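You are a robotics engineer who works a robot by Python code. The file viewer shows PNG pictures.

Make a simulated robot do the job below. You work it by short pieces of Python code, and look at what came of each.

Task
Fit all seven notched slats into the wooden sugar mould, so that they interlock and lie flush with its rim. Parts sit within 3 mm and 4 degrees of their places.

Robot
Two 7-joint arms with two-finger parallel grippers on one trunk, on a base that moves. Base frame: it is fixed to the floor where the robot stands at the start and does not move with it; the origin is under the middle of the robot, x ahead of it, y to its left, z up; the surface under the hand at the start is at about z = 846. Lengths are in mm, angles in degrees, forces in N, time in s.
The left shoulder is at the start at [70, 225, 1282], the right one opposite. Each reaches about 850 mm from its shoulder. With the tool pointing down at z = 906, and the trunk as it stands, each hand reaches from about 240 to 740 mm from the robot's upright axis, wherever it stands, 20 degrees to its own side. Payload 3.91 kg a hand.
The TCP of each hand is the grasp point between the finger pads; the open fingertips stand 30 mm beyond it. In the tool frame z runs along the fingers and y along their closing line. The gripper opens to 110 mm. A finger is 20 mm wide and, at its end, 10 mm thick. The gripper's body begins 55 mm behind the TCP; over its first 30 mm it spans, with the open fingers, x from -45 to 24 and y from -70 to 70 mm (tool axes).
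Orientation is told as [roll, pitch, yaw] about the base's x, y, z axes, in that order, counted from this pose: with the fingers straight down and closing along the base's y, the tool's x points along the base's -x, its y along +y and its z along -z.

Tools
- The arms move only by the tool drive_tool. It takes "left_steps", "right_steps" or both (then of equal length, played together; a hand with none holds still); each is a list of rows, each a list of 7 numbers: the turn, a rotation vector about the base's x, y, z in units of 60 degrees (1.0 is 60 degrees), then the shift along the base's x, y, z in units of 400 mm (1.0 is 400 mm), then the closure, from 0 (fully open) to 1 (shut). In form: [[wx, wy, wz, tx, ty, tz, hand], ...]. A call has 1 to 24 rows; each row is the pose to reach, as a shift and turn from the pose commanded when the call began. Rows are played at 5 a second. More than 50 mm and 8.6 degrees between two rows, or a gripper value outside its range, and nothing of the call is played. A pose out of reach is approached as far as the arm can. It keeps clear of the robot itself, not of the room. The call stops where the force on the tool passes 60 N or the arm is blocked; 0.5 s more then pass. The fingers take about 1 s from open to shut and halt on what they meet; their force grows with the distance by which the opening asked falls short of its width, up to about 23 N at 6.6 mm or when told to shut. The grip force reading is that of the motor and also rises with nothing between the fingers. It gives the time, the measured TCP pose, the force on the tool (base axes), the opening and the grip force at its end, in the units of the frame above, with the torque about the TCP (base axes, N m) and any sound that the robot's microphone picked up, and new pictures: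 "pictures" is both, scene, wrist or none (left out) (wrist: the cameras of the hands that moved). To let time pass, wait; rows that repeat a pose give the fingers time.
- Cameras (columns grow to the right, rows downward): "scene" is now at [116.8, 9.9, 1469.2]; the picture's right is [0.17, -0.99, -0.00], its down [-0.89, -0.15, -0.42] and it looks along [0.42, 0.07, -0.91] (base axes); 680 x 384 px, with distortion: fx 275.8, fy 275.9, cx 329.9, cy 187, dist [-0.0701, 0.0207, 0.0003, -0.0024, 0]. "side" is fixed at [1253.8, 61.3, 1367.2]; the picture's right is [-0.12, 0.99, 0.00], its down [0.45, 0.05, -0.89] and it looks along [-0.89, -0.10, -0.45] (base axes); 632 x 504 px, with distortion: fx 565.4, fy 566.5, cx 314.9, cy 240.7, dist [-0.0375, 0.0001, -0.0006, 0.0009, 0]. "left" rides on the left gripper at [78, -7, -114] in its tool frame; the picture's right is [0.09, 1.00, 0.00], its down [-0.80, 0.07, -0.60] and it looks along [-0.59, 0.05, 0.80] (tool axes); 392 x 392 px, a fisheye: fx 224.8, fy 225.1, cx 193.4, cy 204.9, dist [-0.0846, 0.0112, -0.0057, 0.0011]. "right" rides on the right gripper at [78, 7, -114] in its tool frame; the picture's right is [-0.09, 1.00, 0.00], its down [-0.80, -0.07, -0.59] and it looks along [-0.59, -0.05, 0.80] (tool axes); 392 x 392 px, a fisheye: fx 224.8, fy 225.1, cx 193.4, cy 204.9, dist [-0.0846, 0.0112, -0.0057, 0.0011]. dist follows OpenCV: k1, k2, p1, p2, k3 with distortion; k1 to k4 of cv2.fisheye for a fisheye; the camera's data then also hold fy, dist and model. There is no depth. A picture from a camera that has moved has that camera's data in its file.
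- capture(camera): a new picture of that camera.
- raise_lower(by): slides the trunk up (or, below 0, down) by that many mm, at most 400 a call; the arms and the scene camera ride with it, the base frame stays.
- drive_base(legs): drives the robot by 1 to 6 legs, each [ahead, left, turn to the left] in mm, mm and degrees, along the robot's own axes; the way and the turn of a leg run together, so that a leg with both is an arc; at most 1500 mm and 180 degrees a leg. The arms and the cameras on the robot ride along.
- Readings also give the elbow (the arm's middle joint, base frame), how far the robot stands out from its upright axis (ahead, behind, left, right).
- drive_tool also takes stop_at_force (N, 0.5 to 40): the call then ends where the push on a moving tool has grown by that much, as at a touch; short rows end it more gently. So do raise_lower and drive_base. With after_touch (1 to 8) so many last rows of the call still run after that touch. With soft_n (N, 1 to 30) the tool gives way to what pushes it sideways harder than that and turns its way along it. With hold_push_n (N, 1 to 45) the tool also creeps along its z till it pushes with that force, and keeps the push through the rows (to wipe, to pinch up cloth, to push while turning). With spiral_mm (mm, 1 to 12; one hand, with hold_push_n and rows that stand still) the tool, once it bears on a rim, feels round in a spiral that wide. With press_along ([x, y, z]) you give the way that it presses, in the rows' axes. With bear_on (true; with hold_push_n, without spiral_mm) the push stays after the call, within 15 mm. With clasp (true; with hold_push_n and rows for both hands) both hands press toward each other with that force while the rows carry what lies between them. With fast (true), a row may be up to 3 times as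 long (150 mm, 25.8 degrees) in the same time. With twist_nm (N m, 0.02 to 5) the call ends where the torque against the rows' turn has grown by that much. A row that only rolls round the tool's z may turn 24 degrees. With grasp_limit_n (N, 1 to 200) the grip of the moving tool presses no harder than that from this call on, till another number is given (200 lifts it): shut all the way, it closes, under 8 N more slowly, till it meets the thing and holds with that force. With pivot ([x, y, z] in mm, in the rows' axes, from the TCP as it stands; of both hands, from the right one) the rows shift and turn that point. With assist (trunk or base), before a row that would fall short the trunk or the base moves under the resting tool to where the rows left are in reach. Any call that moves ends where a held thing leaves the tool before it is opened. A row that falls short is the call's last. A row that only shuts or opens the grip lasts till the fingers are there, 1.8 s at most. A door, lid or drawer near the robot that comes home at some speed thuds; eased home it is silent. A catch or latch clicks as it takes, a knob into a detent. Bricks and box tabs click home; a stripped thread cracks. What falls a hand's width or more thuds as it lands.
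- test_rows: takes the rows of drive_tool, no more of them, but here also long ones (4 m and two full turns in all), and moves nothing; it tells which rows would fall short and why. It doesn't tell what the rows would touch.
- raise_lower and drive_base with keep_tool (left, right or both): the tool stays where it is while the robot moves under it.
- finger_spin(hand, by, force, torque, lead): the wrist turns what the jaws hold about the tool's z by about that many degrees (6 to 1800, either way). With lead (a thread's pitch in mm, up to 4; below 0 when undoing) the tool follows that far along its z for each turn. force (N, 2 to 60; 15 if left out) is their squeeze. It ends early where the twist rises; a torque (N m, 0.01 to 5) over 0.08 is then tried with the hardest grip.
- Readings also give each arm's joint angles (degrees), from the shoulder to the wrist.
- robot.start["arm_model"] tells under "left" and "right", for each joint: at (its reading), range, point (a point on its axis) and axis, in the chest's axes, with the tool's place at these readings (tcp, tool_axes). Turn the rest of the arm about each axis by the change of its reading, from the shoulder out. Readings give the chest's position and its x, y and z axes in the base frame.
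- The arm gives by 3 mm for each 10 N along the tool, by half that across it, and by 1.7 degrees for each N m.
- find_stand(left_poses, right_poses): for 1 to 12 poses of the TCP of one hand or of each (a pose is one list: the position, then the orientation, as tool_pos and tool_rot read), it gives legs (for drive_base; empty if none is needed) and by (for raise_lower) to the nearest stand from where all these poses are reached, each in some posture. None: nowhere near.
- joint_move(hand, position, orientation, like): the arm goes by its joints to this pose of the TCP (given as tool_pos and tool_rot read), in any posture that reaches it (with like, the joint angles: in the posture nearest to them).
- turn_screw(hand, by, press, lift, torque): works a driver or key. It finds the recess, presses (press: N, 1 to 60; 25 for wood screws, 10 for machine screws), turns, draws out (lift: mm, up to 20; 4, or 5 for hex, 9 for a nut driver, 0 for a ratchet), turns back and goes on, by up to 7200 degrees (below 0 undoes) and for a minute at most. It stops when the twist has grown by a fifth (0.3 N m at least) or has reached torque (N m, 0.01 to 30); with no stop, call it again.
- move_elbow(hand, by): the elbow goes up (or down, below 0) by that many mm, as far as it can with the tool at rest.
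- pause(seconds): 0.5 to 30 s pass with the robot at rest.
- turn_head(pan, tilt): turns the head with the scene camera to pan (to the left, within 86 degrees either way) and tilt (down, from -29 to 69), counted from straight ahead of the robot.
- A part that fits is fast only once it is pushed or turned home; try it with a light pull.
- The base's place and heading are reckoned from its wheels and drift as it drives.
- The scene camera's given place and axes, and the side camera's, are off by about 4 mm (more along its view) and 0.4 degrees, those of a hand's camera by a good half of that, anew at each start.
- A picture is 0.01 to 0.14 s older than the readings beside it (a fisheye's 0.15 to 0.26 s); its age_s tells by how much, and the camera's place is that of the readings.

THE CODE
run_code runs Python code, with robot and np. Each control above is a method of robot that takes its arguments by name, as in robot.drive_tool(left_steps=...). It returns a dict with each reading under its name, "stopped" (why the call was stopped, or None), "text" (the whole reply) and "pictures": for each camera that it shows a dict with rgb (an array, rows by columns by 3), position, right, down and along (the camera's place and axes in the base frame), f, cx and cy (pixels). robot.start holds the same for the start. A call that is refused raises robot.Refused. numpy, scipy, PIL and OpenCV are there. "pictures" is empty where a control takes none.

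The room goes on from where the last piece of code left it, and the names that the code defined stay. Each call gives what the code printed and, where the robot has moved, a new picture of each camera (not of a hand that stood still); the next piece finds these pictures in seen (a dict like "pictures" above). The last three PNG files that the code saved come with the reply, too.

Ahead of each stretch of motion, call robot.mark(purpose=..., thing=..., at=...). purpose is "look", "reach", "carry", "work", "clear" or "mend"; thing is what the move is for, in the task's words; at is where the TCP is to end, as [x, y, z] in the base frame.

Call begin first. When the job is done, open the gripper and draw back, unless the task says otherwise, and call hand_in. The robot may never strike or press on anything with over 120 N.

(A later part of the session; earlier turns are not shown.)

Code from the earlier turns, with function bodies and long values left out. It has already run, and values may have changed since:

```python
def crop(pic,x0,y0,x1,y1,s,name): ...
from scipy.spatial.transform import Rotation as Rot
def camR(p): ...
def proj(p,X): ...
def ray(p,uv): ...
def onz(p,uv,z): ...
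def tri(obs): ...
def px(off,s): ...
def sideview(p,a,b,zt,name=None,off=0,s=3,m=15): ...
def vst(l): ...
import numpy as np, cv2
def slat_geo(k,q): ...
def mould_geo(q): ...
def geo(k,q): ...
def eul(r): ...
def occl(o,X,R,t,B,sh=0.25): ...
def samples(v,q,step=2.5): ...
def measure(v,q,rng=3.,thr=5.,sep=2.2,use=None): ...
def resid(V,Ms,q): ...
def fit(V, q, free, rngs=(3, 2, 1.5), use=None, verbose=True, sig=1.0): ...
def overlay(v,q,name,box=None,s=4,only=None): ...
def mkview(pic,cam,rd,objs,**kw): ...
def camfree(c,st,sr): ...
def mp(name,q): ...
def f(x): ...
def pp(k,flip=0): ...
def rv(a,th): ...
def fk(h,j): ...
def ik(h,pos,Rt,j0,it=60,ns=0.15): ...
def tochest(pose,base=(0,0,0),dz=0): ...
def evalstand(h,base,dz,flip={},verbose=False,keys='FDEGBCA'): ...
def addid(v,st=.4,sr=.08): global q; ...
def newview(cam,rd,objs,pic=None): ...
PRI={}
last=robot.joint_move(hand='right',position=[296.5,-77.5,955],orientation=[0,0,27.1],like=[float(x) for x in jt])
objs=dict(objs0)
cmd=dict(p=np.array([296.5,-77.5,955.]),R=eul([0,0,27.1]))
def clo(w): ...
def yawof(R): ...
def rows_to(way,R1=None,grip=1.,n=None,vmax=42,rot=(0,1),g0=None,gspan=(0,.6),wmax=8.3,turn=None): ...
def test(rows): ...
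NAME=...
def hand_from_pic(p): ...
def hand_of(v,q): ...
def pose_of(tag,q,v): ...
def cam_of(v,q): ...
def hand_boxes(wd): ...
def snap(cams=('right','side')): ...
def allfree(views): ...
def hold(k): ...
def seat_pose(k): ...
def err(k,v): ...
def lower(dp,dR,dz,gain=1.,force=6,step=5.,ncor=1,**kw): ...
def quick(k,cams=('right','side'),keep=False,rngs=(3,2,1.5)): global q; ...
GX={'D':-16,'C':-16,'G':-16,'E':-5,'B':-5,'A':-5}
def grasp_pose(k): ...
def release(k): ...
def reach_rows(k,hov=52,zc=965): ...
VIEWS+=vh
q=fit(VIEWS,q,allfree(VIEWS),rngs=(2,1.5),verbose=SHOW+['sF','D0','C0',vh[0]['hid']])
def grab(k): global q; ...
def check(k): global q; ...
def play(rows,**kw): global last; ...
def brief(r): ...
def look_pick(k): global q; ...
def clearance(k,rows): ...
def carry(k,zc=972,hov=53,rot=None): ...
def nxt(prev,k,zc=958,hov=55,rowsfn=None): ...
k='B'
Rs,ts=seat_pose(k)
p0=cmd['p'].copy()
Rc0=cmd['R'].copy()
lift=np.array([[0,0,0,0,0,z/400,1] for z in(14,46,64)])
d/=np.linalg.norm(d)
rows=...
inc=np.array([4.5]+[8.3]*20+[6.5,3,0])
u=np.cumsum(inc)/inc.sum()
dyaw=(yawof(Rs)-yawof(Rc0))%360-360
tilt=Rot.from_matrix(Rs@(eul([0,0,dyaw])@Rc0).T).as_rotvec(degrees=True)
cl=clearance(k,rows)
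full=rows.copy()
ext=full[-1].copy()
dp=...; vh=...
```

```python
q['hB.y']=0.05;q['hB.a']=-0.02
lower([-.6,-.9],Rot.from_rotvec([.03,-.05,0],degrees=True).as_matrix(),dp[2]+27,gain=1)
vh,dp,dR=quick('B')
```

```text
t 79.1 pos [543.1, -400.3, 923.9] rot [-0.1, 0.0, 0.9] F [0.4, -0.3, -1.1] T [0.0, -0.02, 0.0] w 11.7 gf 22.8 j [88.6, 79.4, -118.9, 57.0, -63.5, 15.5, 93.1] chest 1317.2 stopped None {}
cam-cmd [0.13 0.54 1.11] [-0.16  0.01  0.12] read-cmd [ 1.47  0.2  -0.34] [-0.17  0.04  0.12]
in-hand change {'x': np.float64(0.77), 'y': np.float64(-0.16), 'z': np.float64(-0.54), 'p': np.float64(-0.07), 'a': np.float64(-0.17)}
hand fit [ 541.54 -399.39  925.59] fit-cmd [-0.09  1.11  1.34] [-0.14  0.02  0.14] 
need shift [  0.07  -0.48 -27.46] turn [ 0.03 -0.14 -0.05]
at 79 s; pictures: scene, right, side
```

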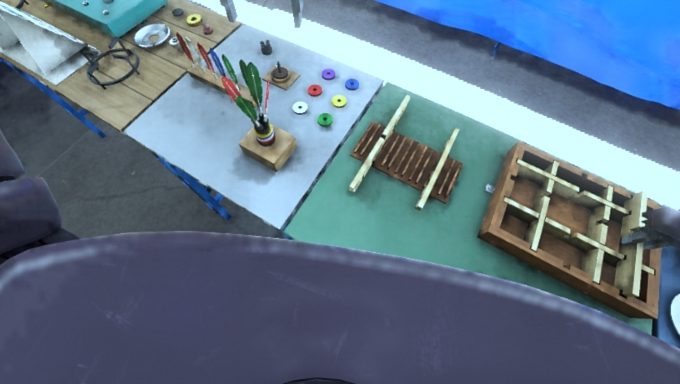

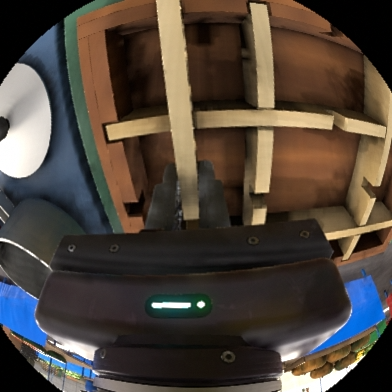

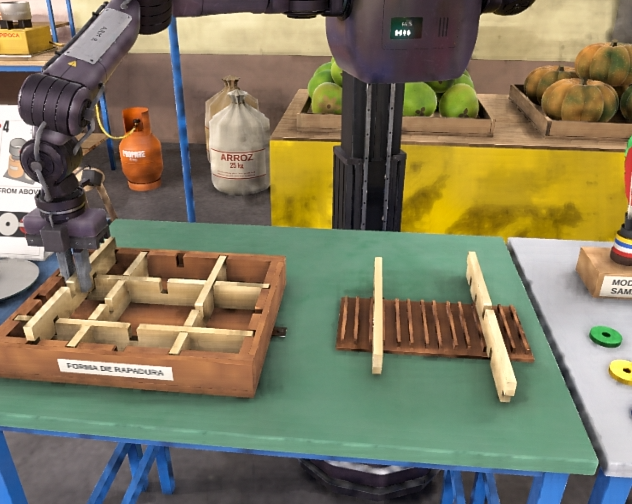

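```python
lower([-.4,-.4],np.eye(3),dp[2]-2.5,gain=1,force=8,step=3.5)
vh,dp,dR=quick('B')
crop(vh[1]['pic'],0,200,300,410,3,'b.png');
```

```text
t 81.7 pos [541.3, -401.5, 898.4] rot [-0.1, -0.1, 0.9] F [0.4, 0.4, 0.6] T [0.02, -0.03, 0.01] w 11.7 gf 23.7 j [82.9, 77.0, -119.0, 54.8, -58.2, 18.3, 95.2] chest 1317.1 stopped stopped in row 9 (right hand): the force on the tool changed by as much as was asked; the commanded pose now lies on the row's line, as far along as the tool got {}
cam-cmd [-0.64  1.    0.36] [-0.06  0.09  0.16] read-cmd [ 0.07 -0.6   0.04] [-0.17 -0.06  0.12]
in-hand change {'x': np.float64(0.71), 'y': np.float64(-0.1), 'z': np.float64(-0.34), 'p': np.float64(-0.11), 'a': np.float64(-0.04)}
hand fit [ 540.71 -400.06  898.76] fit-cmd [-0.52  0.84  0.4 ] [-0.07 -0.05  0.17] 
need shift [ 0.9   0.19 -0.63] turn [-0.04 -0.07 -0.08]
at 82 s; pictures: scene, right, side, b.png
```

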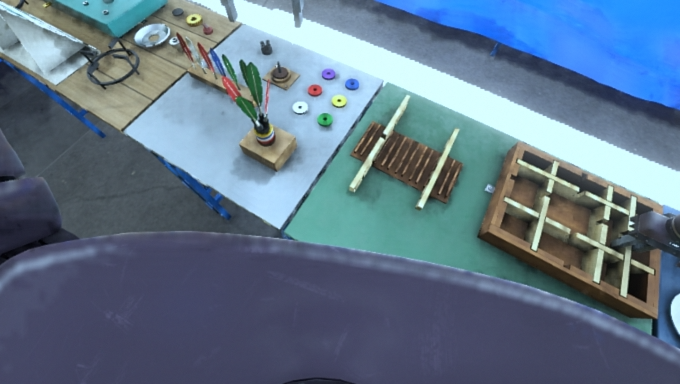

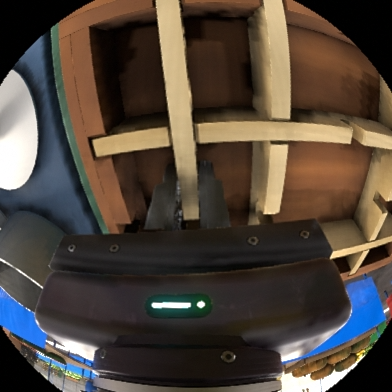

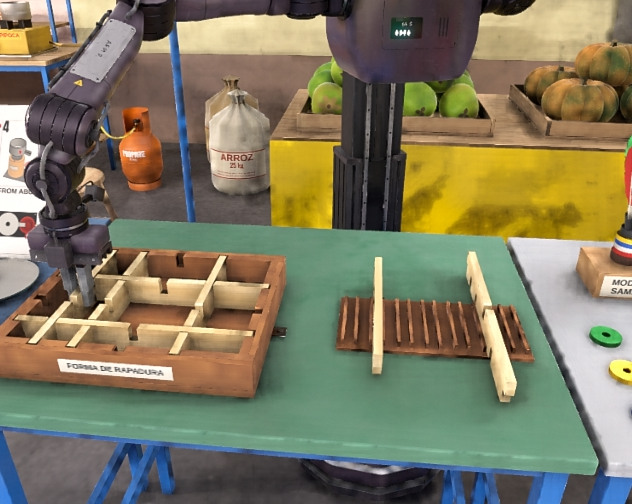

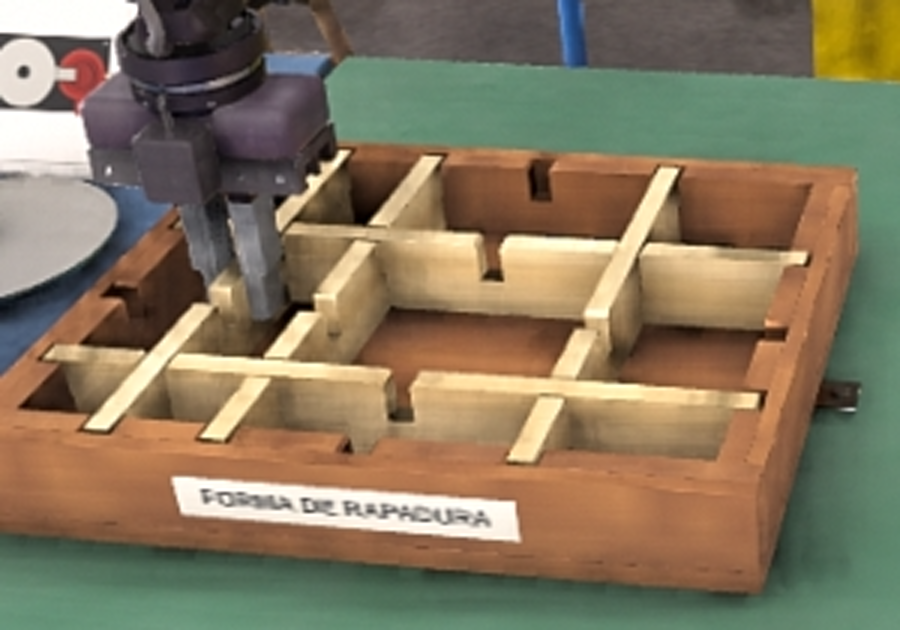

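```python
vh=nxt('B','C',zc=962,hov=52)
```

```text
18 rows: every row is in reach
t 82.2 pos [541.7, -401.2, 897.5] rot [0.0, 0.0, 0.8] F [0.1, 0.7, 0.2] T [0.0, 0.0, 0.03] w 27.8 gf 0.0 j [82.9, 77.1, -119.0, 55.0, -58.2, 18.2, 95.3] chest 1317.1 stopped None {'left_mean force': [-0.06, -0.16, -0.25], 'right_mean force': [0.35, 0.3, 0.68]}
t 86.8 pos [485.3, 237.5, 942.6] rot [-0.1, 0.0, 0.9] F [-0.2, -0.1, 0.2] T [0.02, 0.01, 0.0] w 27.8 gf 0.1 j [86.0, 10.8, -105.8, 63.5, -73.3, 3.5, 165.4] chest 1318.0 stopped None {}
cam-cmd [ 0.82  0.08 -1.23] [-0.11 -0.02  0.02] read-cmd [-0.82 -0.56 -1.07] [-0.1  -0.   -0.01]
n 1756 med res 0.17

moved {'M0': [0.0, -0.2, -0.0], 'A0': [0.0, 0.0, 0.0], 'C0': [-0.1, 0.0, -0.0]}
fit-cmd [ 0.1   0.08 -0.24] [-0.06 -0.01  0.08]
at 87 s; pictures: scene, right, side, a.png
```

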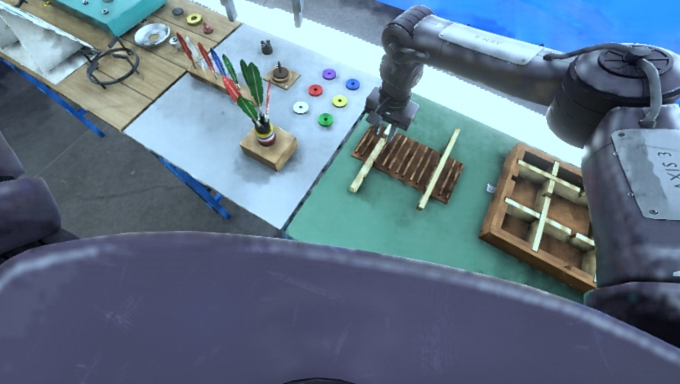

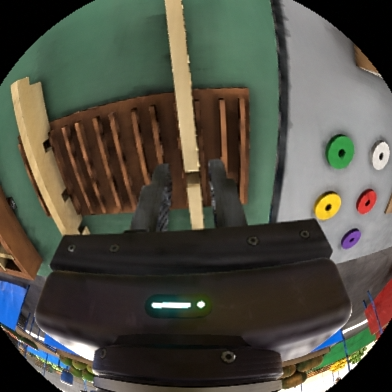

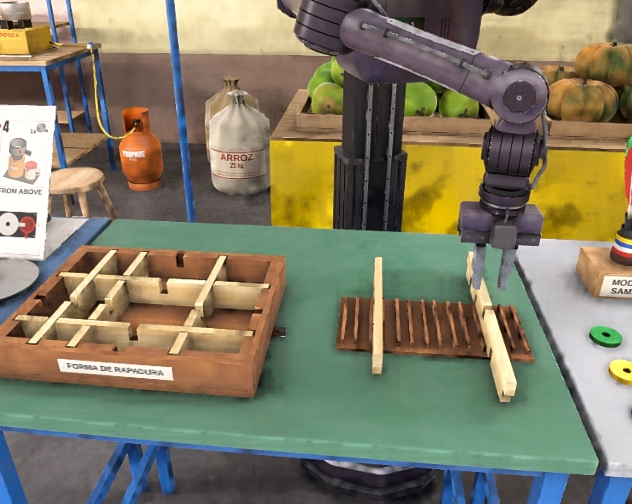

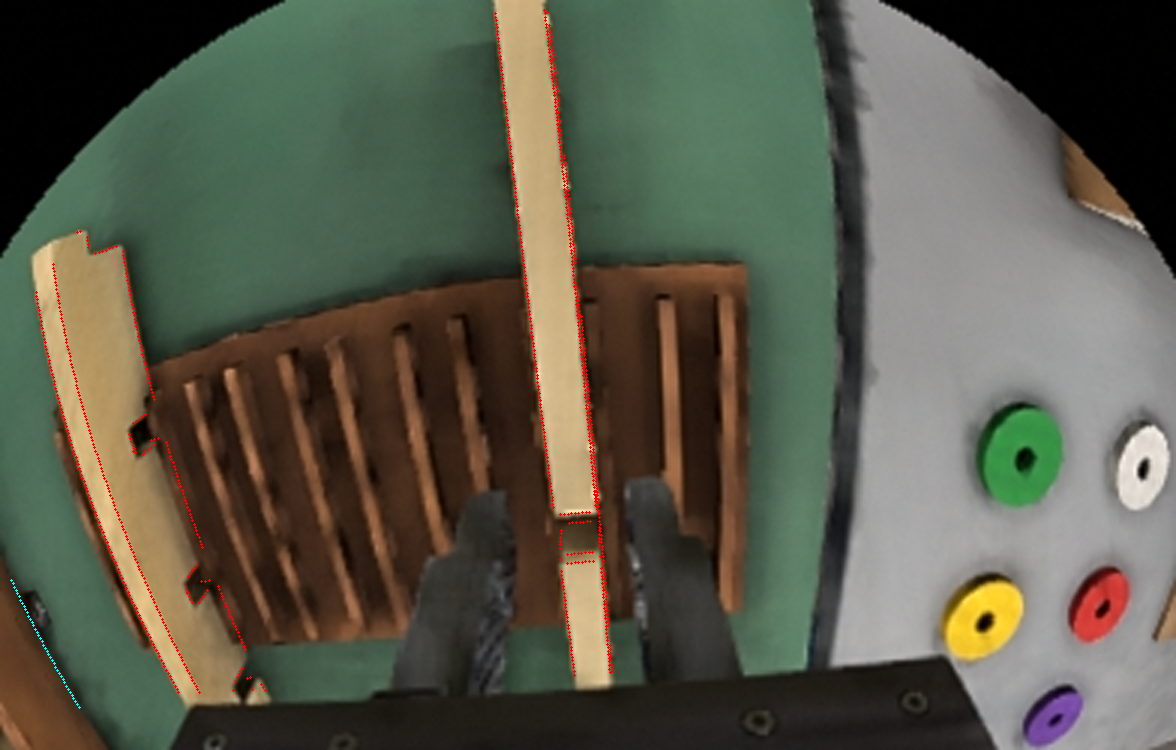

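```python
VIEWS.append(vh[0])
grab('C')
assert 10<last['right_width']<13
vh,dp,dR=carry('C',zc=972)
```

```text
t 88.7 pos [486.6, 237.7, 893.1] rot [-0.2, 0.1, 0.9] F [0.5, 0.0, -0.7] T [-0.03, 0.0, 0.0] w 12.0 gf 22.9 j [80.6, 8.1, -107.7, 57.1, -69.0, 2.0, 162.5] chest 1318.0 stopped None {}
cam-cmd [0.19 1.01 0.19] [-0.23  0.05  0.14] read-cmd [ 0.48 -0.36  1.43] [-0.2   0.1  -0.01]
n 26913 med res 0.16
hC.x=15.88(0.45)  hC.y=0.07(0.13)  hC.z=-3.15(0.44)  hC.a=-0.06(0.07)  hC.r=0.00(0.20)  hC.p=-0.04(0.29)
[0.12 0.1  0.95]
clearance {'M': 9.6, 'A': 36.6, 'B': 9.5, 'D': 30.3, 'E': 9.0, 'F': 9.2, 'G': 44.9}
18 rows: every row is in reach
t 92.7 pos [570.4, -296.9, 953.0] rot [0.2, 0.2, 90.7] F [0.6, 0.2, -1.6] T [-0.03, 0.0, 0.0] w 12.0 gf 22.9 j [100.0, 73.9, -125.0, 68.4, -67.1, 11.5, 17.8] chest 1315.9 stopped None {}
cam-cmd [ 0.38 -1.47  2.73] [-0.15  0.2  -0.1 ] read-cmd [ 0.48 -1.98  2.01] [-0.16  0.2  -0.22]
n 2541 med res 0.19
v35.tx=-0.05(0.13)  v35.ty=0.22(0.11)  v35.tz=-1.44(0.11)  v35.rx=0.07(0.08)  v35.ry=0.03(0.07)  v35.rz=0.09(0.03)
in-hand change {'x': 0.05, 'y': -0.12, 'z': -0.93, 'p': 0.07, 'a': -0.08}
n 29411 med res 0.16
right.tx=2.91(0.11)  right.ty=-0.85(0.21)  right.tz=-3.04(0.23)  right.rx=0.37(0.04)  right.ry=-0.08(0.03)  right.rz=-0.11(0.03)  M0.x=545.46(0.19)  M0.y=-279.39(0.19)  M0.z=895.11(0.27)  M0.a=0.86(0.03)  sF.x=0.14(0.15)  sF.y=0.06(0.17)  sF.z=0.22(0.13)  sF.a=0.06(0.03)  sD.x=-0.51(0.14)  sD.y=-0.12(0.15)  sD.z=0.10(0.11)  sD.a=0.09(0.03)  sE.x=-0.17(0.34)  sE.y=-0.31(0.19)  sE.z=0.36(0.20)  sE.a=0.06(0.07)  sG.x=0.07(0.17)  sG.y=-0.84(0.23)  sG.z=0.06(0.12)  sG.a=-0.10(0.06)  sB.x=-0.00(0.44)  sB.y=0.01(0.18)  sB.z=0.52(0.35)  sB.a=0.05(0.07)  hC.x=16.07(0.28)  hC.y=0.00(0.11)  hC.z=-3.78(0.27)  hC.a=-0.08(0.06)  hC.r=-0.08(0.19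)  hC.p=0.01(0.10)  v35.tx=-0.08(0.22)  v35.ty=0.18(0.22)  v35.tz=-1.37(0.18)  v35.rx=0.04(0.06)  v35.ry=0.02(0.06)  v35.rz=0.06(0.04)
hand fit [ 570.27 -296.46  951.99] fit-cmd [ 0.35 -1.54  1.  ] [-0.11  0.22 -0.1 ] 
need shift [ -0.41   1.37 -53.1 ] turn [ 0.16 -0.14  0.12]
at 93 s; pictures: scene, right, side, a.png, b.png
```

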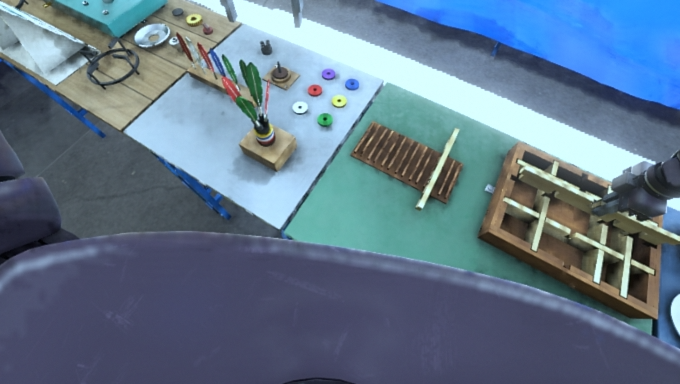

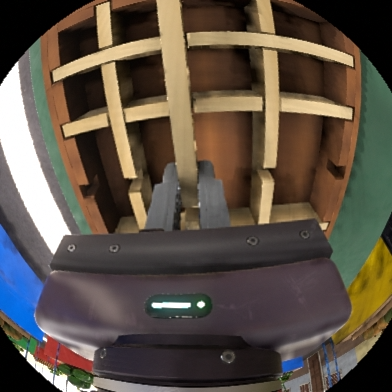

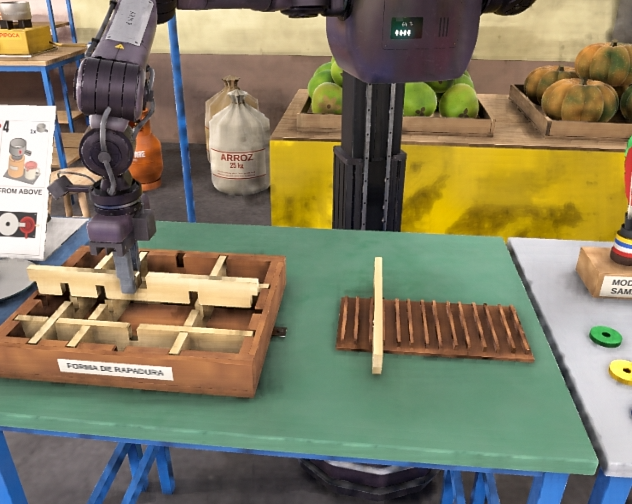

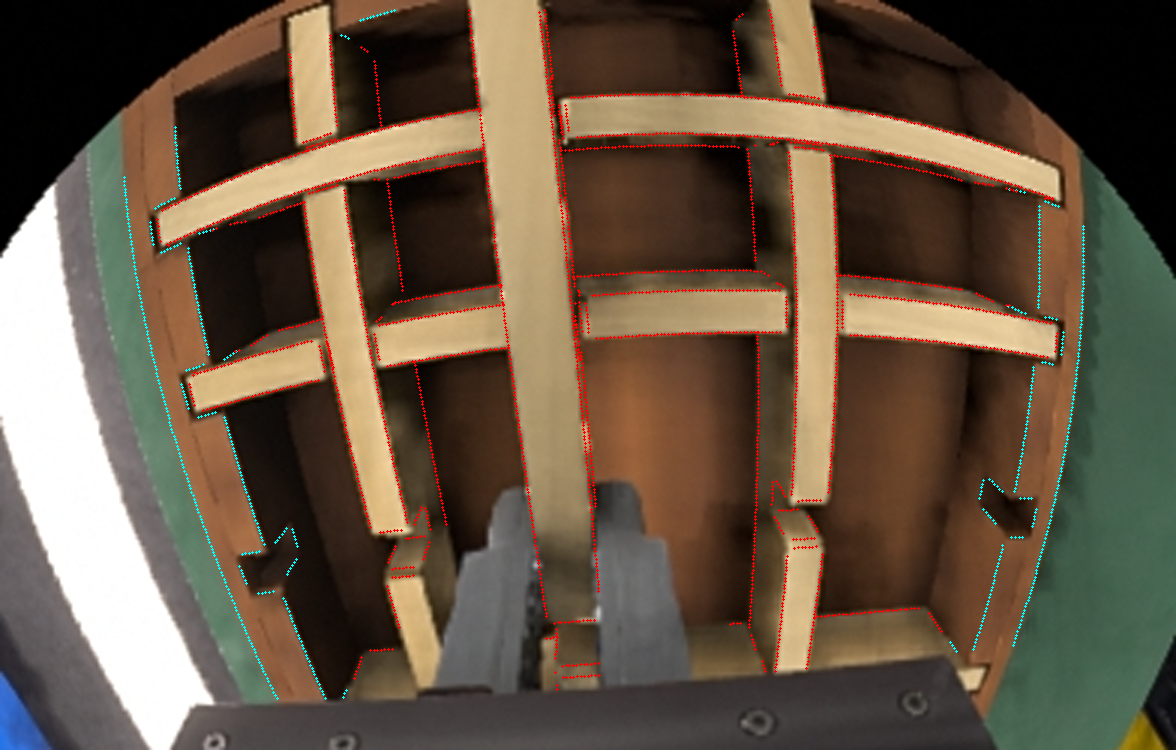

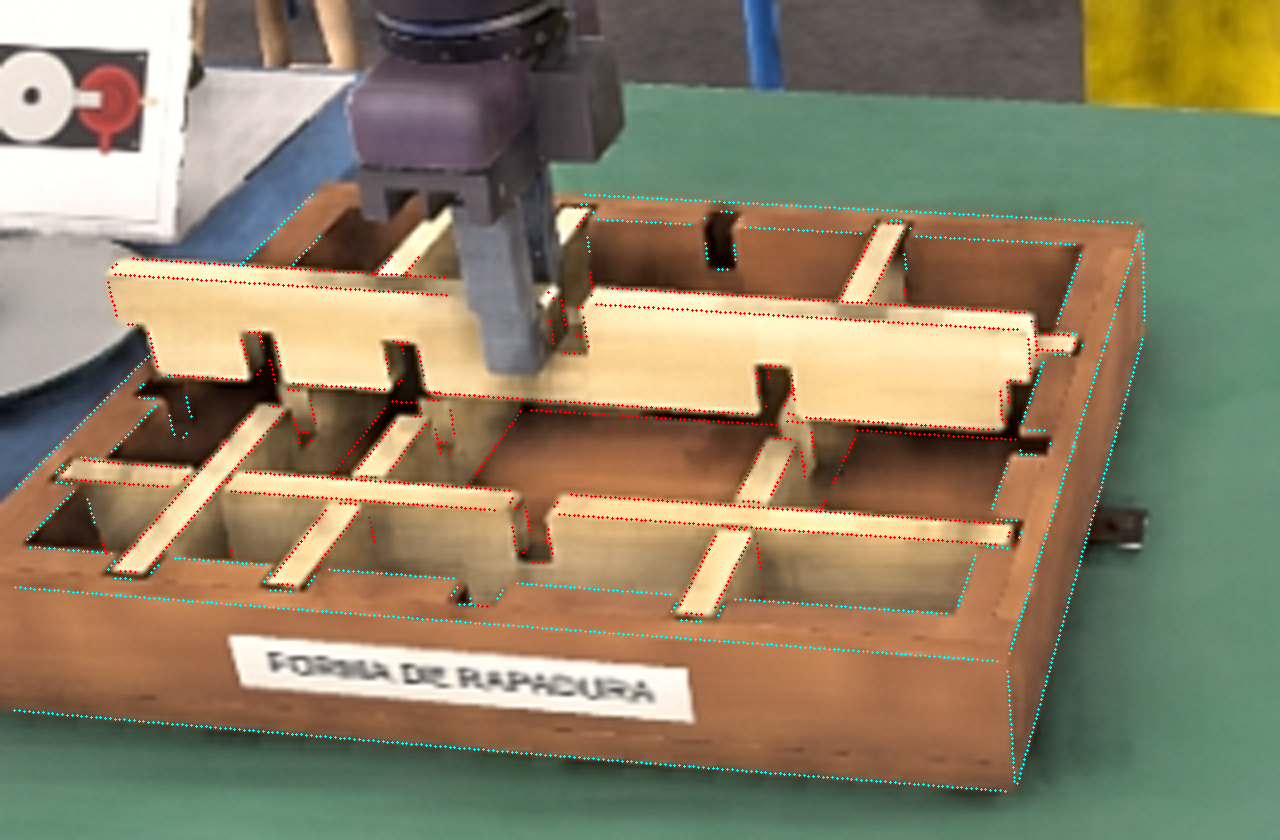

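```python
lower([-.5,-.9],Rot.from_rotvec([.08,-.05,.03],degrees=True).as_matrix(),dp[2]+27,gain=1)
vh,dp,dR=quick('C')
```

```text
t 95.1 pos [569.8, -298.3, 924.8] rot [0.1, -0.2, 90.8] F [0.1, -0.4, -1.5] T [-0.03, -0.02, 0.07] w 12.0 gf 22.8 j [92.9, 72.8, -121.6, 66.6, -63.2, 11.8, 18.1] chest 1315.8 stopped None {}
cam-cmd [-0.01 -0.68 -0.57] [0.06 0.15 0.07] read-cmd [ 0.38 -2.48 -0.09] [ 0.16  0.15 -0.15]
in-hand change {'x': np.float64(-0.01), 'y': np.float64(-0.06), 'z': np.float64(-0.38), 'p': np.float64(0.19), 'a': np.float64(0.01)}
hand fit [ 569.53 -296.    924.92] fit-cmd [ 0.11 -0.17  0.03] [-0.02  0.1  -0.08] 
need shift [  0.33   0.91 -26.04] turn [-0.    0.03  0.07]
at 95 s; pictures: scene, right, side
```

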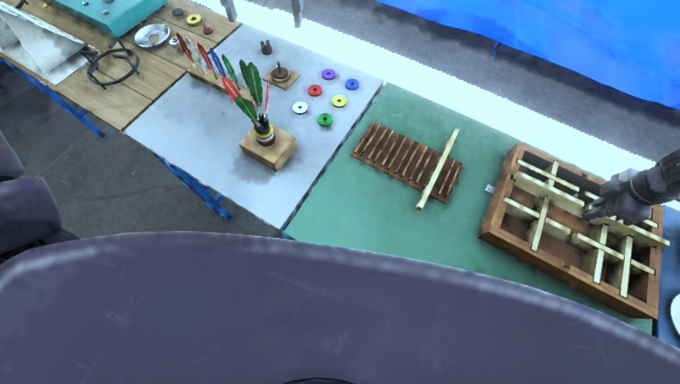

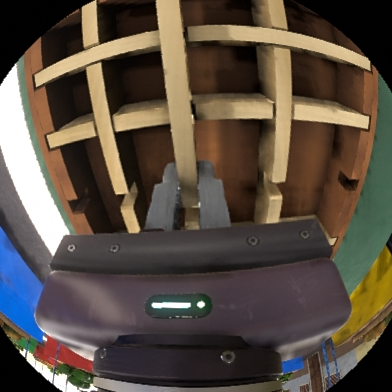

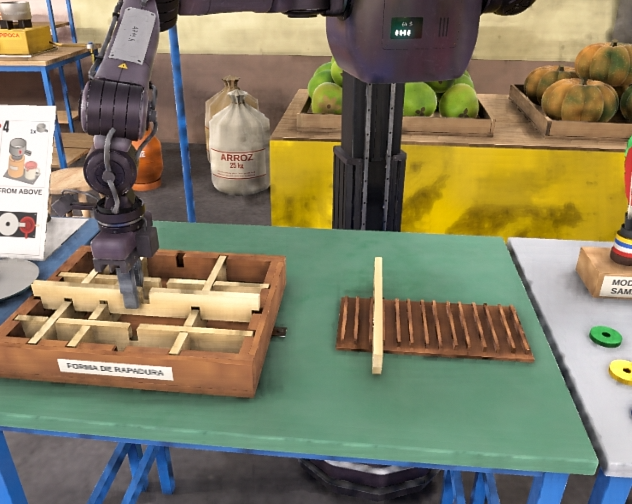

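```python
lower([.2,.7],np.eye(3),dp[2]-2.5,gain=1,force=8,step=3.2)
vh,dp,dR=quick('C')
crop(vh[1]['pic'],0,200,300,410,3,'b.png');
```

```text
t 97.2 pos [569.6, -296.1, 898.9] rot [0.0, -0.3, 90.8] F [-0.5, -0.6, 3.3] T [-0.02, 0.04, 0.02] w 12.0 gf 23.2 j [87.9, 70.3, -121.6, 63.8, -58.6, 13.5, 19.2] chest 1316.5 stopped None {}
cam-cmd [1.02 0.35 2.73] [ 0.03  0.11 -0.03] read-cmd [-0.02 -0.98  2.55] [ 0.26  0.06 -0.15]
in-hand change {'x': np.float64(0.19), 'y': np.float64(-0.1), 'z': np.float64(-0.4), 'p': np.float64(0.1), 'a': np.float64(0.03)}
hand fit [ 570.1  -294.85  899.18] fit-cmd [0.48 0.27 2.83] [ 0.02  0.15 -0.07] 
need shift [-0.24 -0.24 -0.3 ] turn [-0.05 -0.02  0.06]
at 97 s; pictures: scene, right, side, b.png
```

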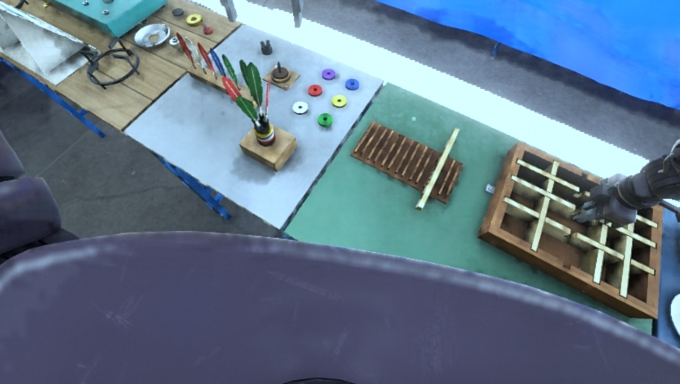

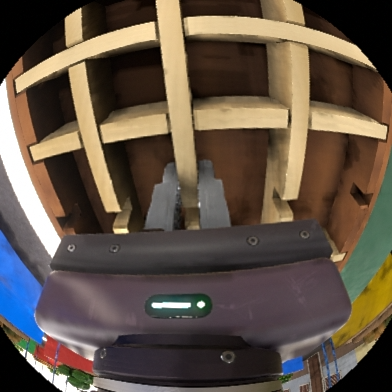

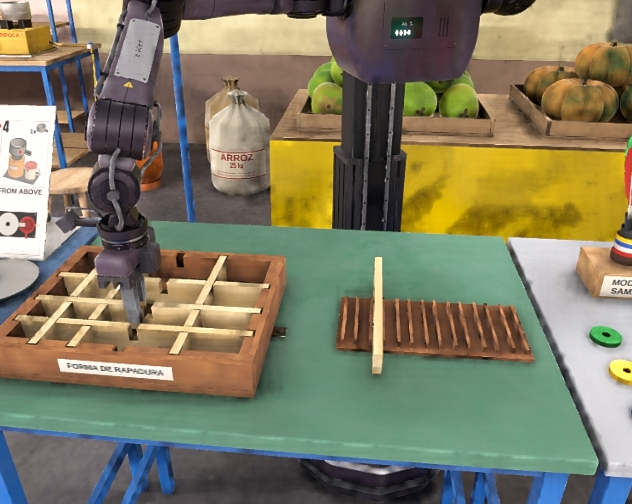

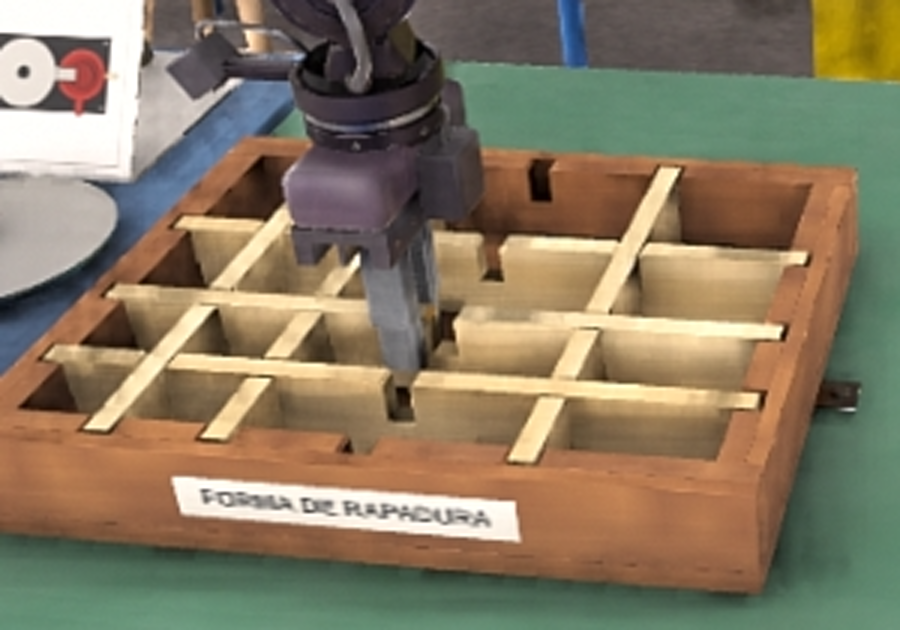

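```python
GX['A']=-7
vh=nxt('C','A',zc=962,hov=52)
v=[v for v in VIEWS if v['cam']=='right' and v['objs']['B']=='B0' and v['objs']['G'][0]=='@'][0]
print(onz(cam_of(v,q),np.array([[866,240],[845,578],[106,354]])/3-.33,846))
```

```text
16 rows: every row is in reach
t 99.0 pos [569.6, -295.6, 899.2] rot [0.2, -0.3, 90.8] F [0.0, -0.2, -0.2] T [-0.01, 0.03, -0.04] w 27.4 gf 0.0 j [88.0, 70.4, -121.5, 64.0, -59.0, 13.4, 19.1] chest 1317.1 stopped None {'left_mean force': [-0.05, -0.04, -0.03], 'right_mean force': [-0.12, -0.06, 0.01]}
t 102.9 pos [497.2, 67.7, 943.9] rot [0.0, -0.1, 0.7] F [0.4, -0.2, 0.4] T [0.01, -0.01, -0.01] w 27.4 gf 0.0 j [83.5, 42.5, -101.1, 89.1, -74.1, -4.8, 158.1] chest 1319.2 stopped None {}
cam-cmd [-0.48 -0.43 -0.13] [ 0.19 -0.14 -0.07] read-cmd [-0.25 -2.75 -0.  ] [ 0.   -0.1  -0.22]
n 1768 med res 0.17

moved {'M0': [0.0, 0.0, -0.0], 'A0': [0.0, -0.0, -0.0]}
fit-cmd [-1.3  -0.74  0.62] [ 0.02 -0.14 -0.01]
[[575.01  11.79 846.  ]
 [437.99   8.57 846.  ]
 [571.06 296.54 846.  ]]
at 103 s; pictures: scene, right, side, a.png
```

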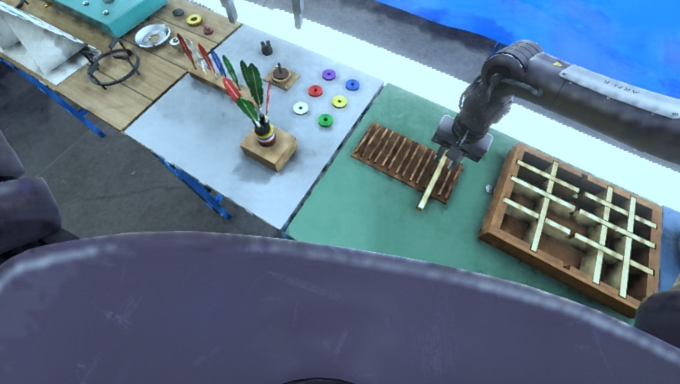

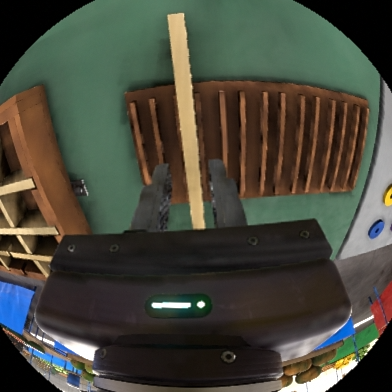

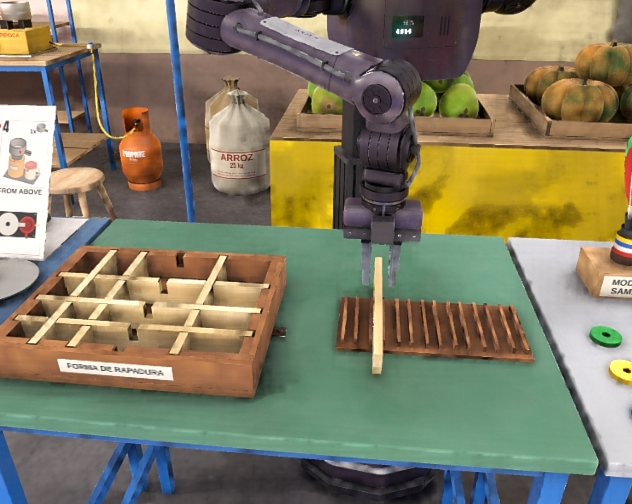

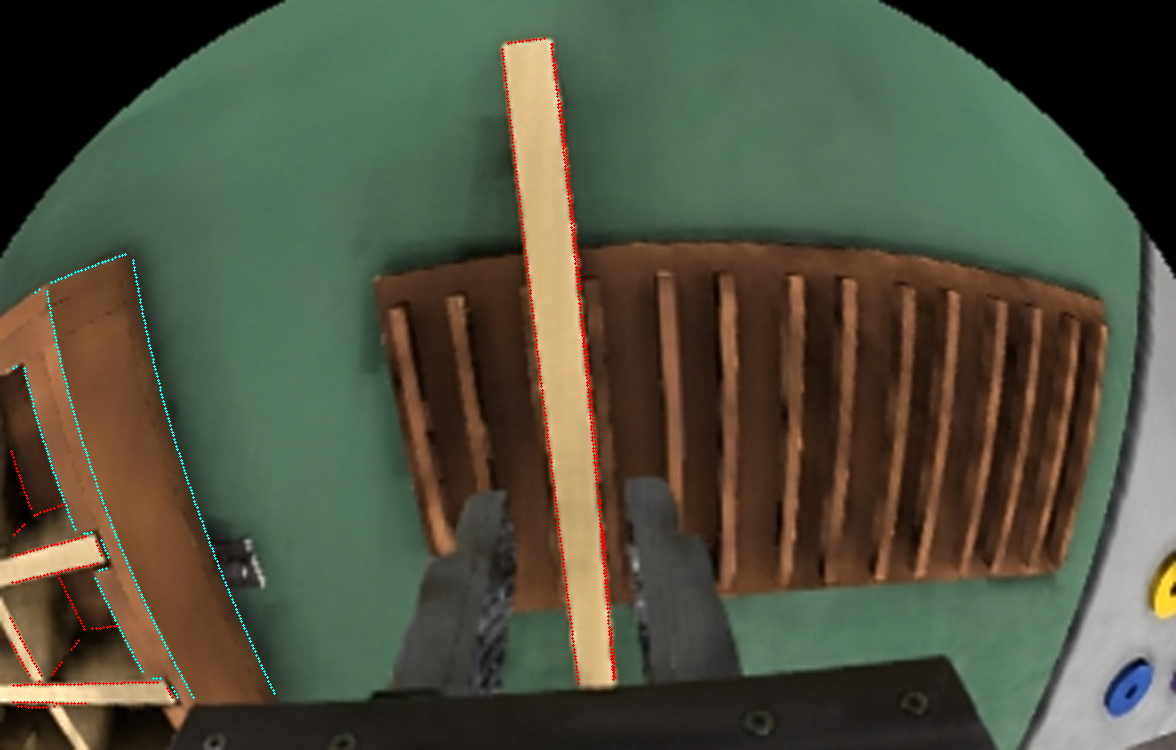

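```python
_geo=lambda k,q: mould_geo(q) if k=='M' else slat_geo(k,q)
def geo(k,q):
    if k!='R': return _geo(k,q)
    a=q['R0.u']/2;b=q['R0.v']/2;c=[(-a,-b,0),(a,-b,0),(a,b,0),(-a,b,0)]
    return np.array([[c[i],c[(i+1)%4]] for i in range(4)],float),np.array([[(-a,-b,-6),(a,b,0)]],float)
q.update({'R0.x':503.5,'R0.y':154.3,'R0.z':846.,'R0.a':.9,'R0.u':137.,'R0.v':290.})
objs['R']='R0';vh[0]['objs']['R']='R0';VIEWS.append(vh[0])
vv=[v for v in VIEWS if v['cam']=='right' and 'hid' in v and v['th'][1]>-50]
for v in vv: v['objs']['R']='R0'
q=fit(vv,q,{n:(None,.3 if n=='R0.z' else 3) for n in q if n.startswith('R0.')},rngs=(4,3,2,1.5),use='R')
q=fit(VIEWS,q,allfree(VIEWS),rngs=(2,1.5),verbose=['A0','R0','sC'])
grab('A')
assert 10<last['right_width']<13
Rh,th=hand_of(VIEWS[-1],q);tl=Rh.T@(pose_of('A0',q,None)[1]-th);print('in hand',tl)
q['hA.x']=tl[0];q['hA.z']=tl[2];PRI['hA.x']=(tl[0],.3);PRI['hA.z']=(tl[2],.4)
objs.pop('R')
vh,dp,dR=carry('A',zc=972)
```

```text
n 1310 med res 0.27
R0.x=503.36(0.06)  R0.y=154.26(0.08)  R0.z=844.82(0.13)  R0.a=0.92(0.04)  R0.u=139.23(0.12)  R0.v=288.87(0.17)
n 31062 med res 0.17
A0.x=504.54(0.21)  A0.y=70.52(0.15)  A0.a=0.90(0.04)  R0.x=503.59(0.17)  R0.y=154.28(0.18)  R0.z=844.15(0.31)  R0.a=0.91(0.05)  R0.u=139.30(0.18)  R0.v=288.85(0.26)  sC.x=-0.08(0.52)  sC.y=-0.00(0.60)  sC.z=-0.16(0.72)  sC.a=0.01(0.18)
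t 105.0 pos [497.4, 69.8, 890.8] rot [-0.1, 0.1, 0.8] F [0.7, 0.8, -0.4] T [0.02, -0.03, 0.0] w 11.5 gf 23.1 j [79.7, 39.4, -105.0, 83.6, -67.6, -5.7, 155.7] chest 1316.8 stopped None {}
cam-cmd [ 0.02  0.27 -2.26] [-0.1   0.12  0.05] read-cmd [-0.15 -0.61 -1.11] [-0.1  0.1 -0.1]
n 31430 med res 0.17
hA.x=7.00(0.70)  hA.y=-0.20(0.11)  hA.z=-2.91(0.47)  hA.a=-0.02(0.07)  hA.r=-0.00(0.20)  hA.p=-0.03(0.29)
[ 0.21 -0.61 -1.66]
in hand [ 6.78  0.65 -1.34]
clearance {'M': 9.5, 'B': 112.1, 'C': 9.6, 'D': 9.3, 'E': 31.7, 'F': 55.4, 'G': 9.4}
14 rows: every row is in reach
t 108.7 pos [539.6, -275.7, 954.4] rot [0.0, 0.1, 0.9] F [0.2, 0.2, -1.0] T [-0.03, -0.01, 0.03] w 11.5 gf 23.3 j [83.7, 80.6, -101.6, 78.6, -72.2, 2.4, 110.1] chest 1318.4 stopped None {}
cam-cmd [2.4  1.15 2.69] [0.03 0.2  0.1 ] read-cmd [ 0.96 -0.05  5.01] [-0.    0.07  0.02]
n 2773 med res 0.17
v40.tx=0.49(0.11)  v40.ty=0.28(0.11)  v40.tz=0.02(0.09)  v40.rx=-0.02(0.05)  v40.ry=-0.02(0.07)  v40.rz=-0.09(0.03)
in-hand change {'x': -0.62, 'y': 0.1, 'z': -0.88, 'p': -0.07, 'a': -0.05}
n 34188 med res 0.17
right.tx=2.94(0.10)  right.ty=-0.81(0.19)  right.tz=-3.11(0.21)  right.rx=0.37(0.03)  right.ry=-0.08(0.03)  right.rz=-0.12(0.03)  M0.x=545.43(0.18)  M0.y=-279.39(0.18)  M0.z=895.11(0.25)  M0.a=0.86(0.03)  sF.x=0.10(0.14)  sF.y=-0.03(0.16)  sF.z=0.30(0.12)  sF.a=0.06(0.03)  sD.x=-0.48(0.13)  sD.y=-0.11(0.14)  sD.z=0.12(0.10)  sD.a=0.10(0.03)  sE.x=-0.25(0.28)  sE.y=-0.27(0.17)  sE.z=0.36(0.16)  sE.a=0.02(0.05)  sG.x=0.06(0.16)  sG.y=-0.87(0.21)  sG.z=0.08(0.10)  sG.a=-0.10(0.05)  sB.x=-0.03(0.38)  sB.y=-0.05(0.17)  sB.z=0.25(0.23)  sB.a=0.02(0.05)  sC.x=-0.02(0.16)  sC.y=0.04(0.36)  sC.z=-0.16(0.15)  sC.a=0.06(0.06)  hA.x=6.77(0.28)  hA.y=-0.03(0.10)  hA.z=-1.57(0.31)  hA.a=-0.05(0.06)  hA.r=0.04(0.19)  hA.p=-0.04(0.20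)  v40.tx=0.47(0.19)  v40.ty=0.38(0.20)  v40.tz=0.02(0.17)  v40.rx=-0.03(0.05)  v40.ry=-0.01(0.06)  v40.rz=-0.06(0.04)
hand fit [ 540.79 -274.72  953.26] fit-cmd [2.15 0.93 3.87] [-0.01  0.13 -0.  ] 
need shift [ -2.18  -1.14 -56.58] turn [-0.03 -0.12  0.02]
at 109 s; pictures: scene, right, side, a.png, b.png
```

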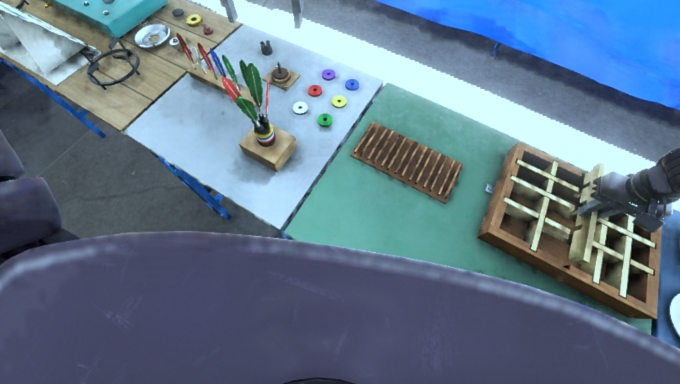

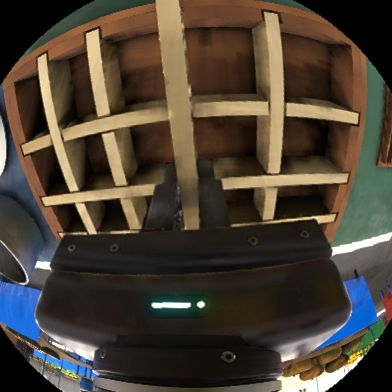

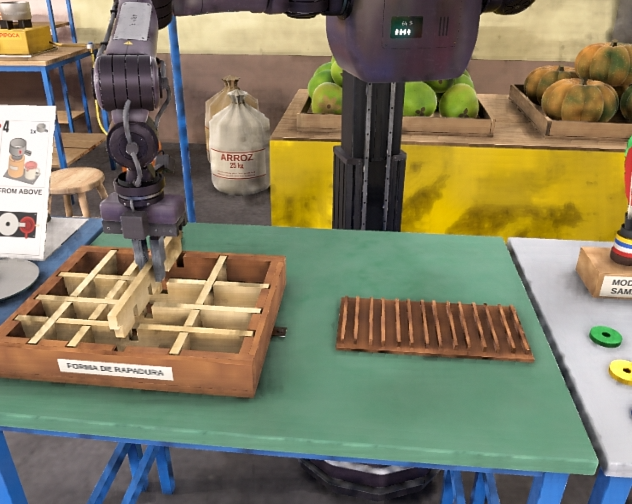

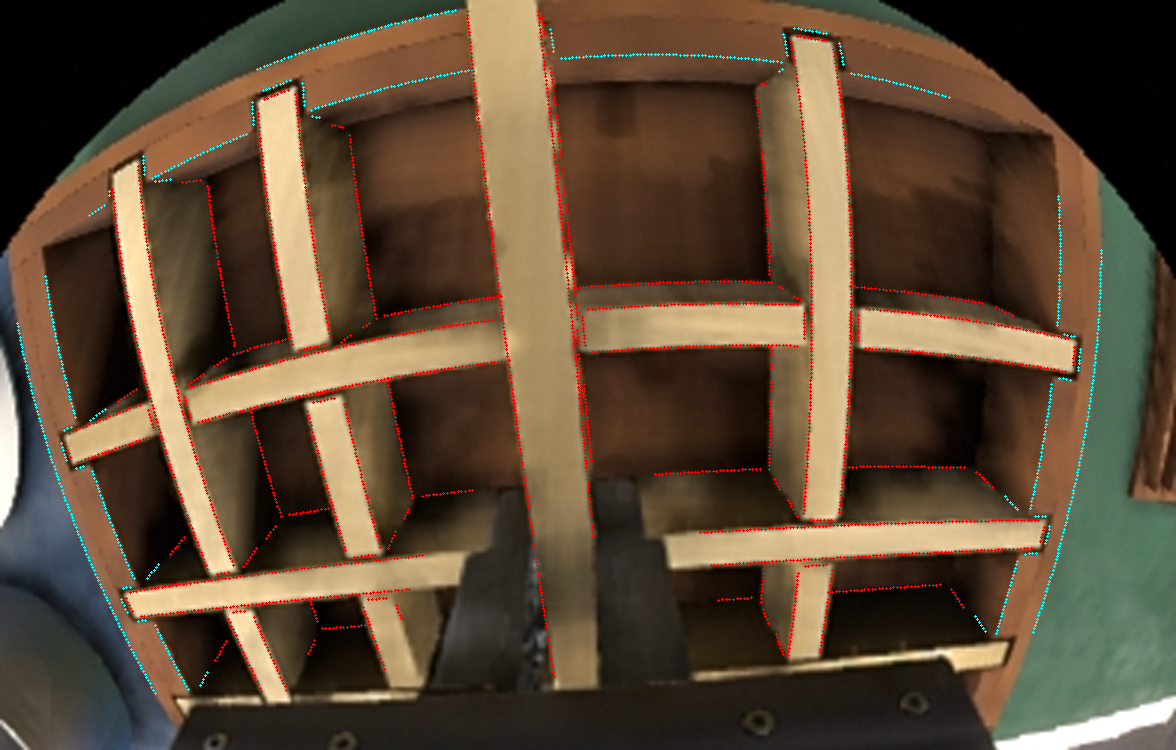

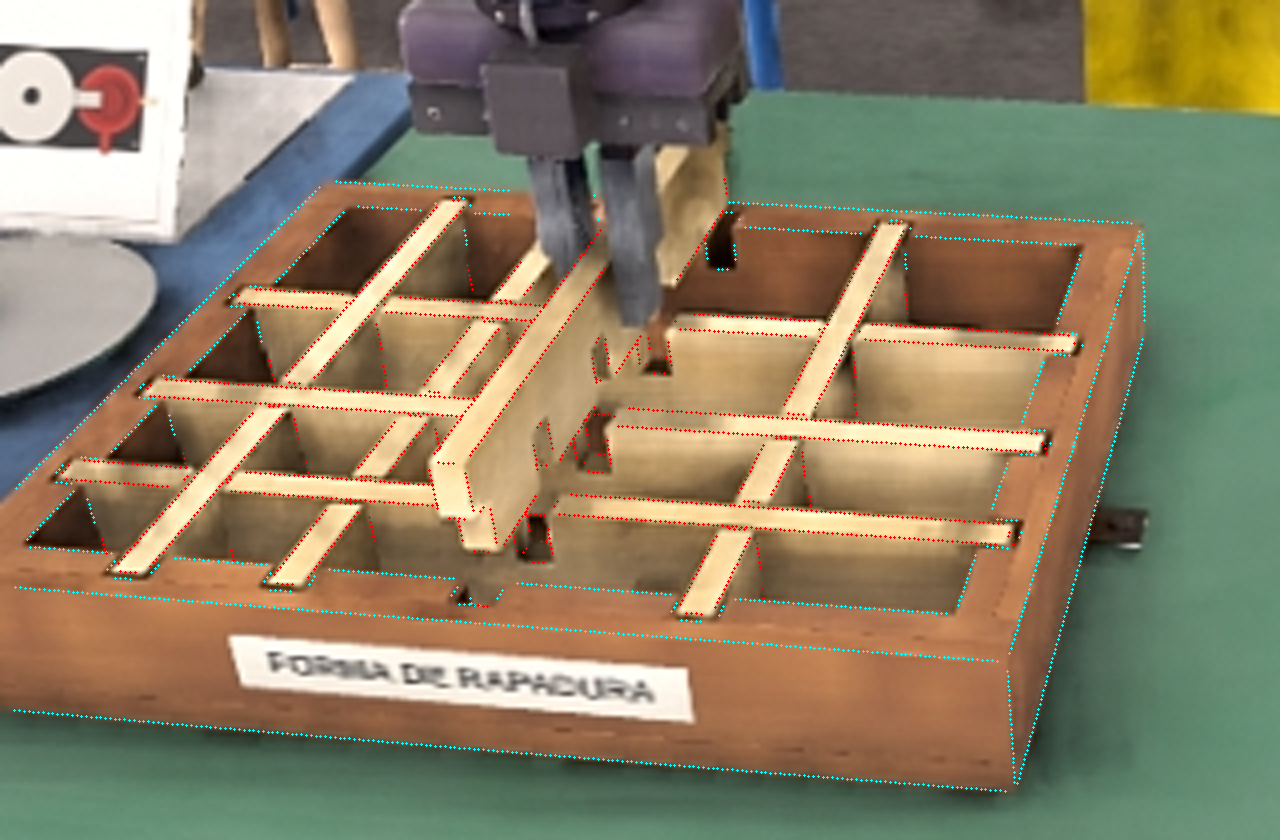

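```python
lower([-.3,-.9],np.eye(3),-26.5,gain=1)
vh,dp,dR=quick('A')
```

```text
t 110.3 pos [538.0, -275.7, 923.9] rot [-0.1, 0.2, 0.9] F [0.5, -0.6, -1.8] T [-0.01, 0.05, 0.02] w 11.5 gf 22.9 j [85.5, 78.7, -109.8, 77.1, -66.0, 4.3, 111.1] chest 1318.9 stopped None {}
cam-cmd [1.53 2.45 0.78] [-0.04  0.14  0.22] read-cmd [-0.34  0.85  1.01] [-0.1   0.17  0.02]
in-hand change {'x': np.float64(0.4), 'y': np.float64(-0.19), 'z': np.float64(-1.65), 'p': np.float64(-0.04), 'a': np.float64(-0.03)}
hand fit [ 538.98 -274.81  925.26] fit-cmd [0.64 1.74 2.37] [-0.04  0.21  0.05] 
need shift [ -0.37  -1.05 -28.58] turn [-0.01 -0.2  -0.02]
at 110 s; pictures: scene, right, side
```

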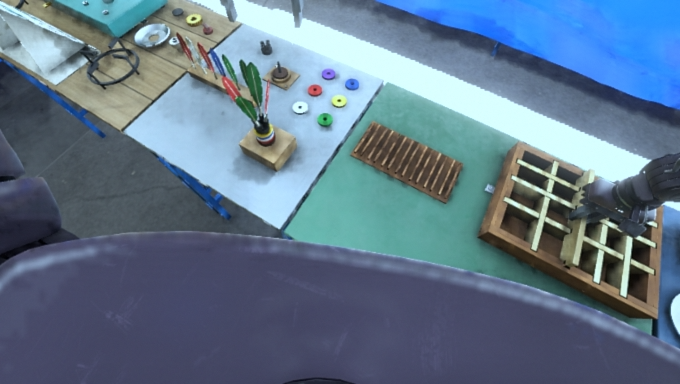

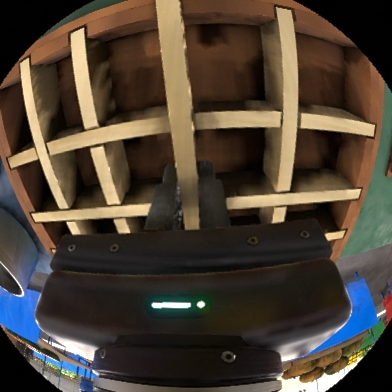

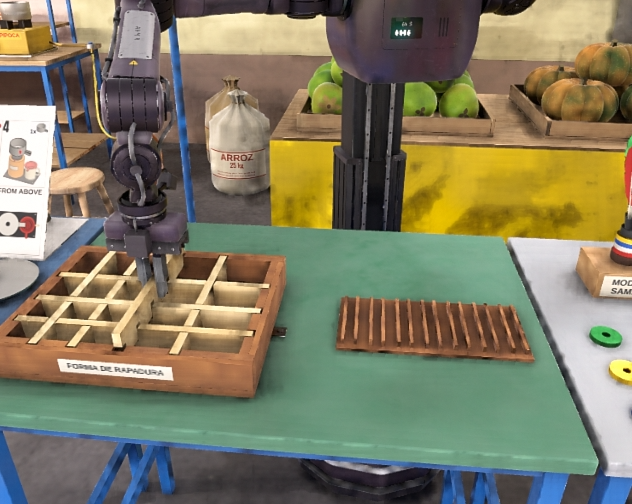

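```python
lower([-.35,-.5],Rot.from_rotvec([0,-.1,0],degrees=True).as_matrix(),dp[2]-1.5,gain=1,force=8,step=3.4)
vh,dp,dR=quick('A')
crop(vh[1]['pic'],0,200,300,410,4,'b.png');
```

```text
t 113.0 pos [539.0, -276.9, 898.0] rot [0.0, 0.1, 0.9] F [-1.4, 0.7, 1.1] T [-0.01, -0.09, -0.01] w 11.5 gf 23.1 j [81.4, 76.5, -110.4, 74.4, -61.5, 5.4, 111.3] chest 1316.4 stopped stopped in row 9 (right hand): the force on the tool changed by as much as was asked; the commanded pose now lies on the row's line, as far along as the tool got {}
cam-cmd [ 1.27  0.62 -0.33] [0.05 0.09 0.06] read-cmd [1.01 0.15 0.  ] [-0.    0.17  0.02]
in-hand change {'x': np.float64(0.2), 'y': np.float64(-0.08), 'z': np.float64(-0.28), 'p': np.float64(-0.13), 'a': np.float64(-0.02)}
hand fit [ 538.61 -276.27  896.98] fit-cmd [ 0.62  0.78 -1.02] [0.03 0.11 0.1 ] 
need shift [-0.   0.4 -0.3] turn [-0.08  0.   -0.07]
at 113 s; pictures: scene, right, side, b.png
```

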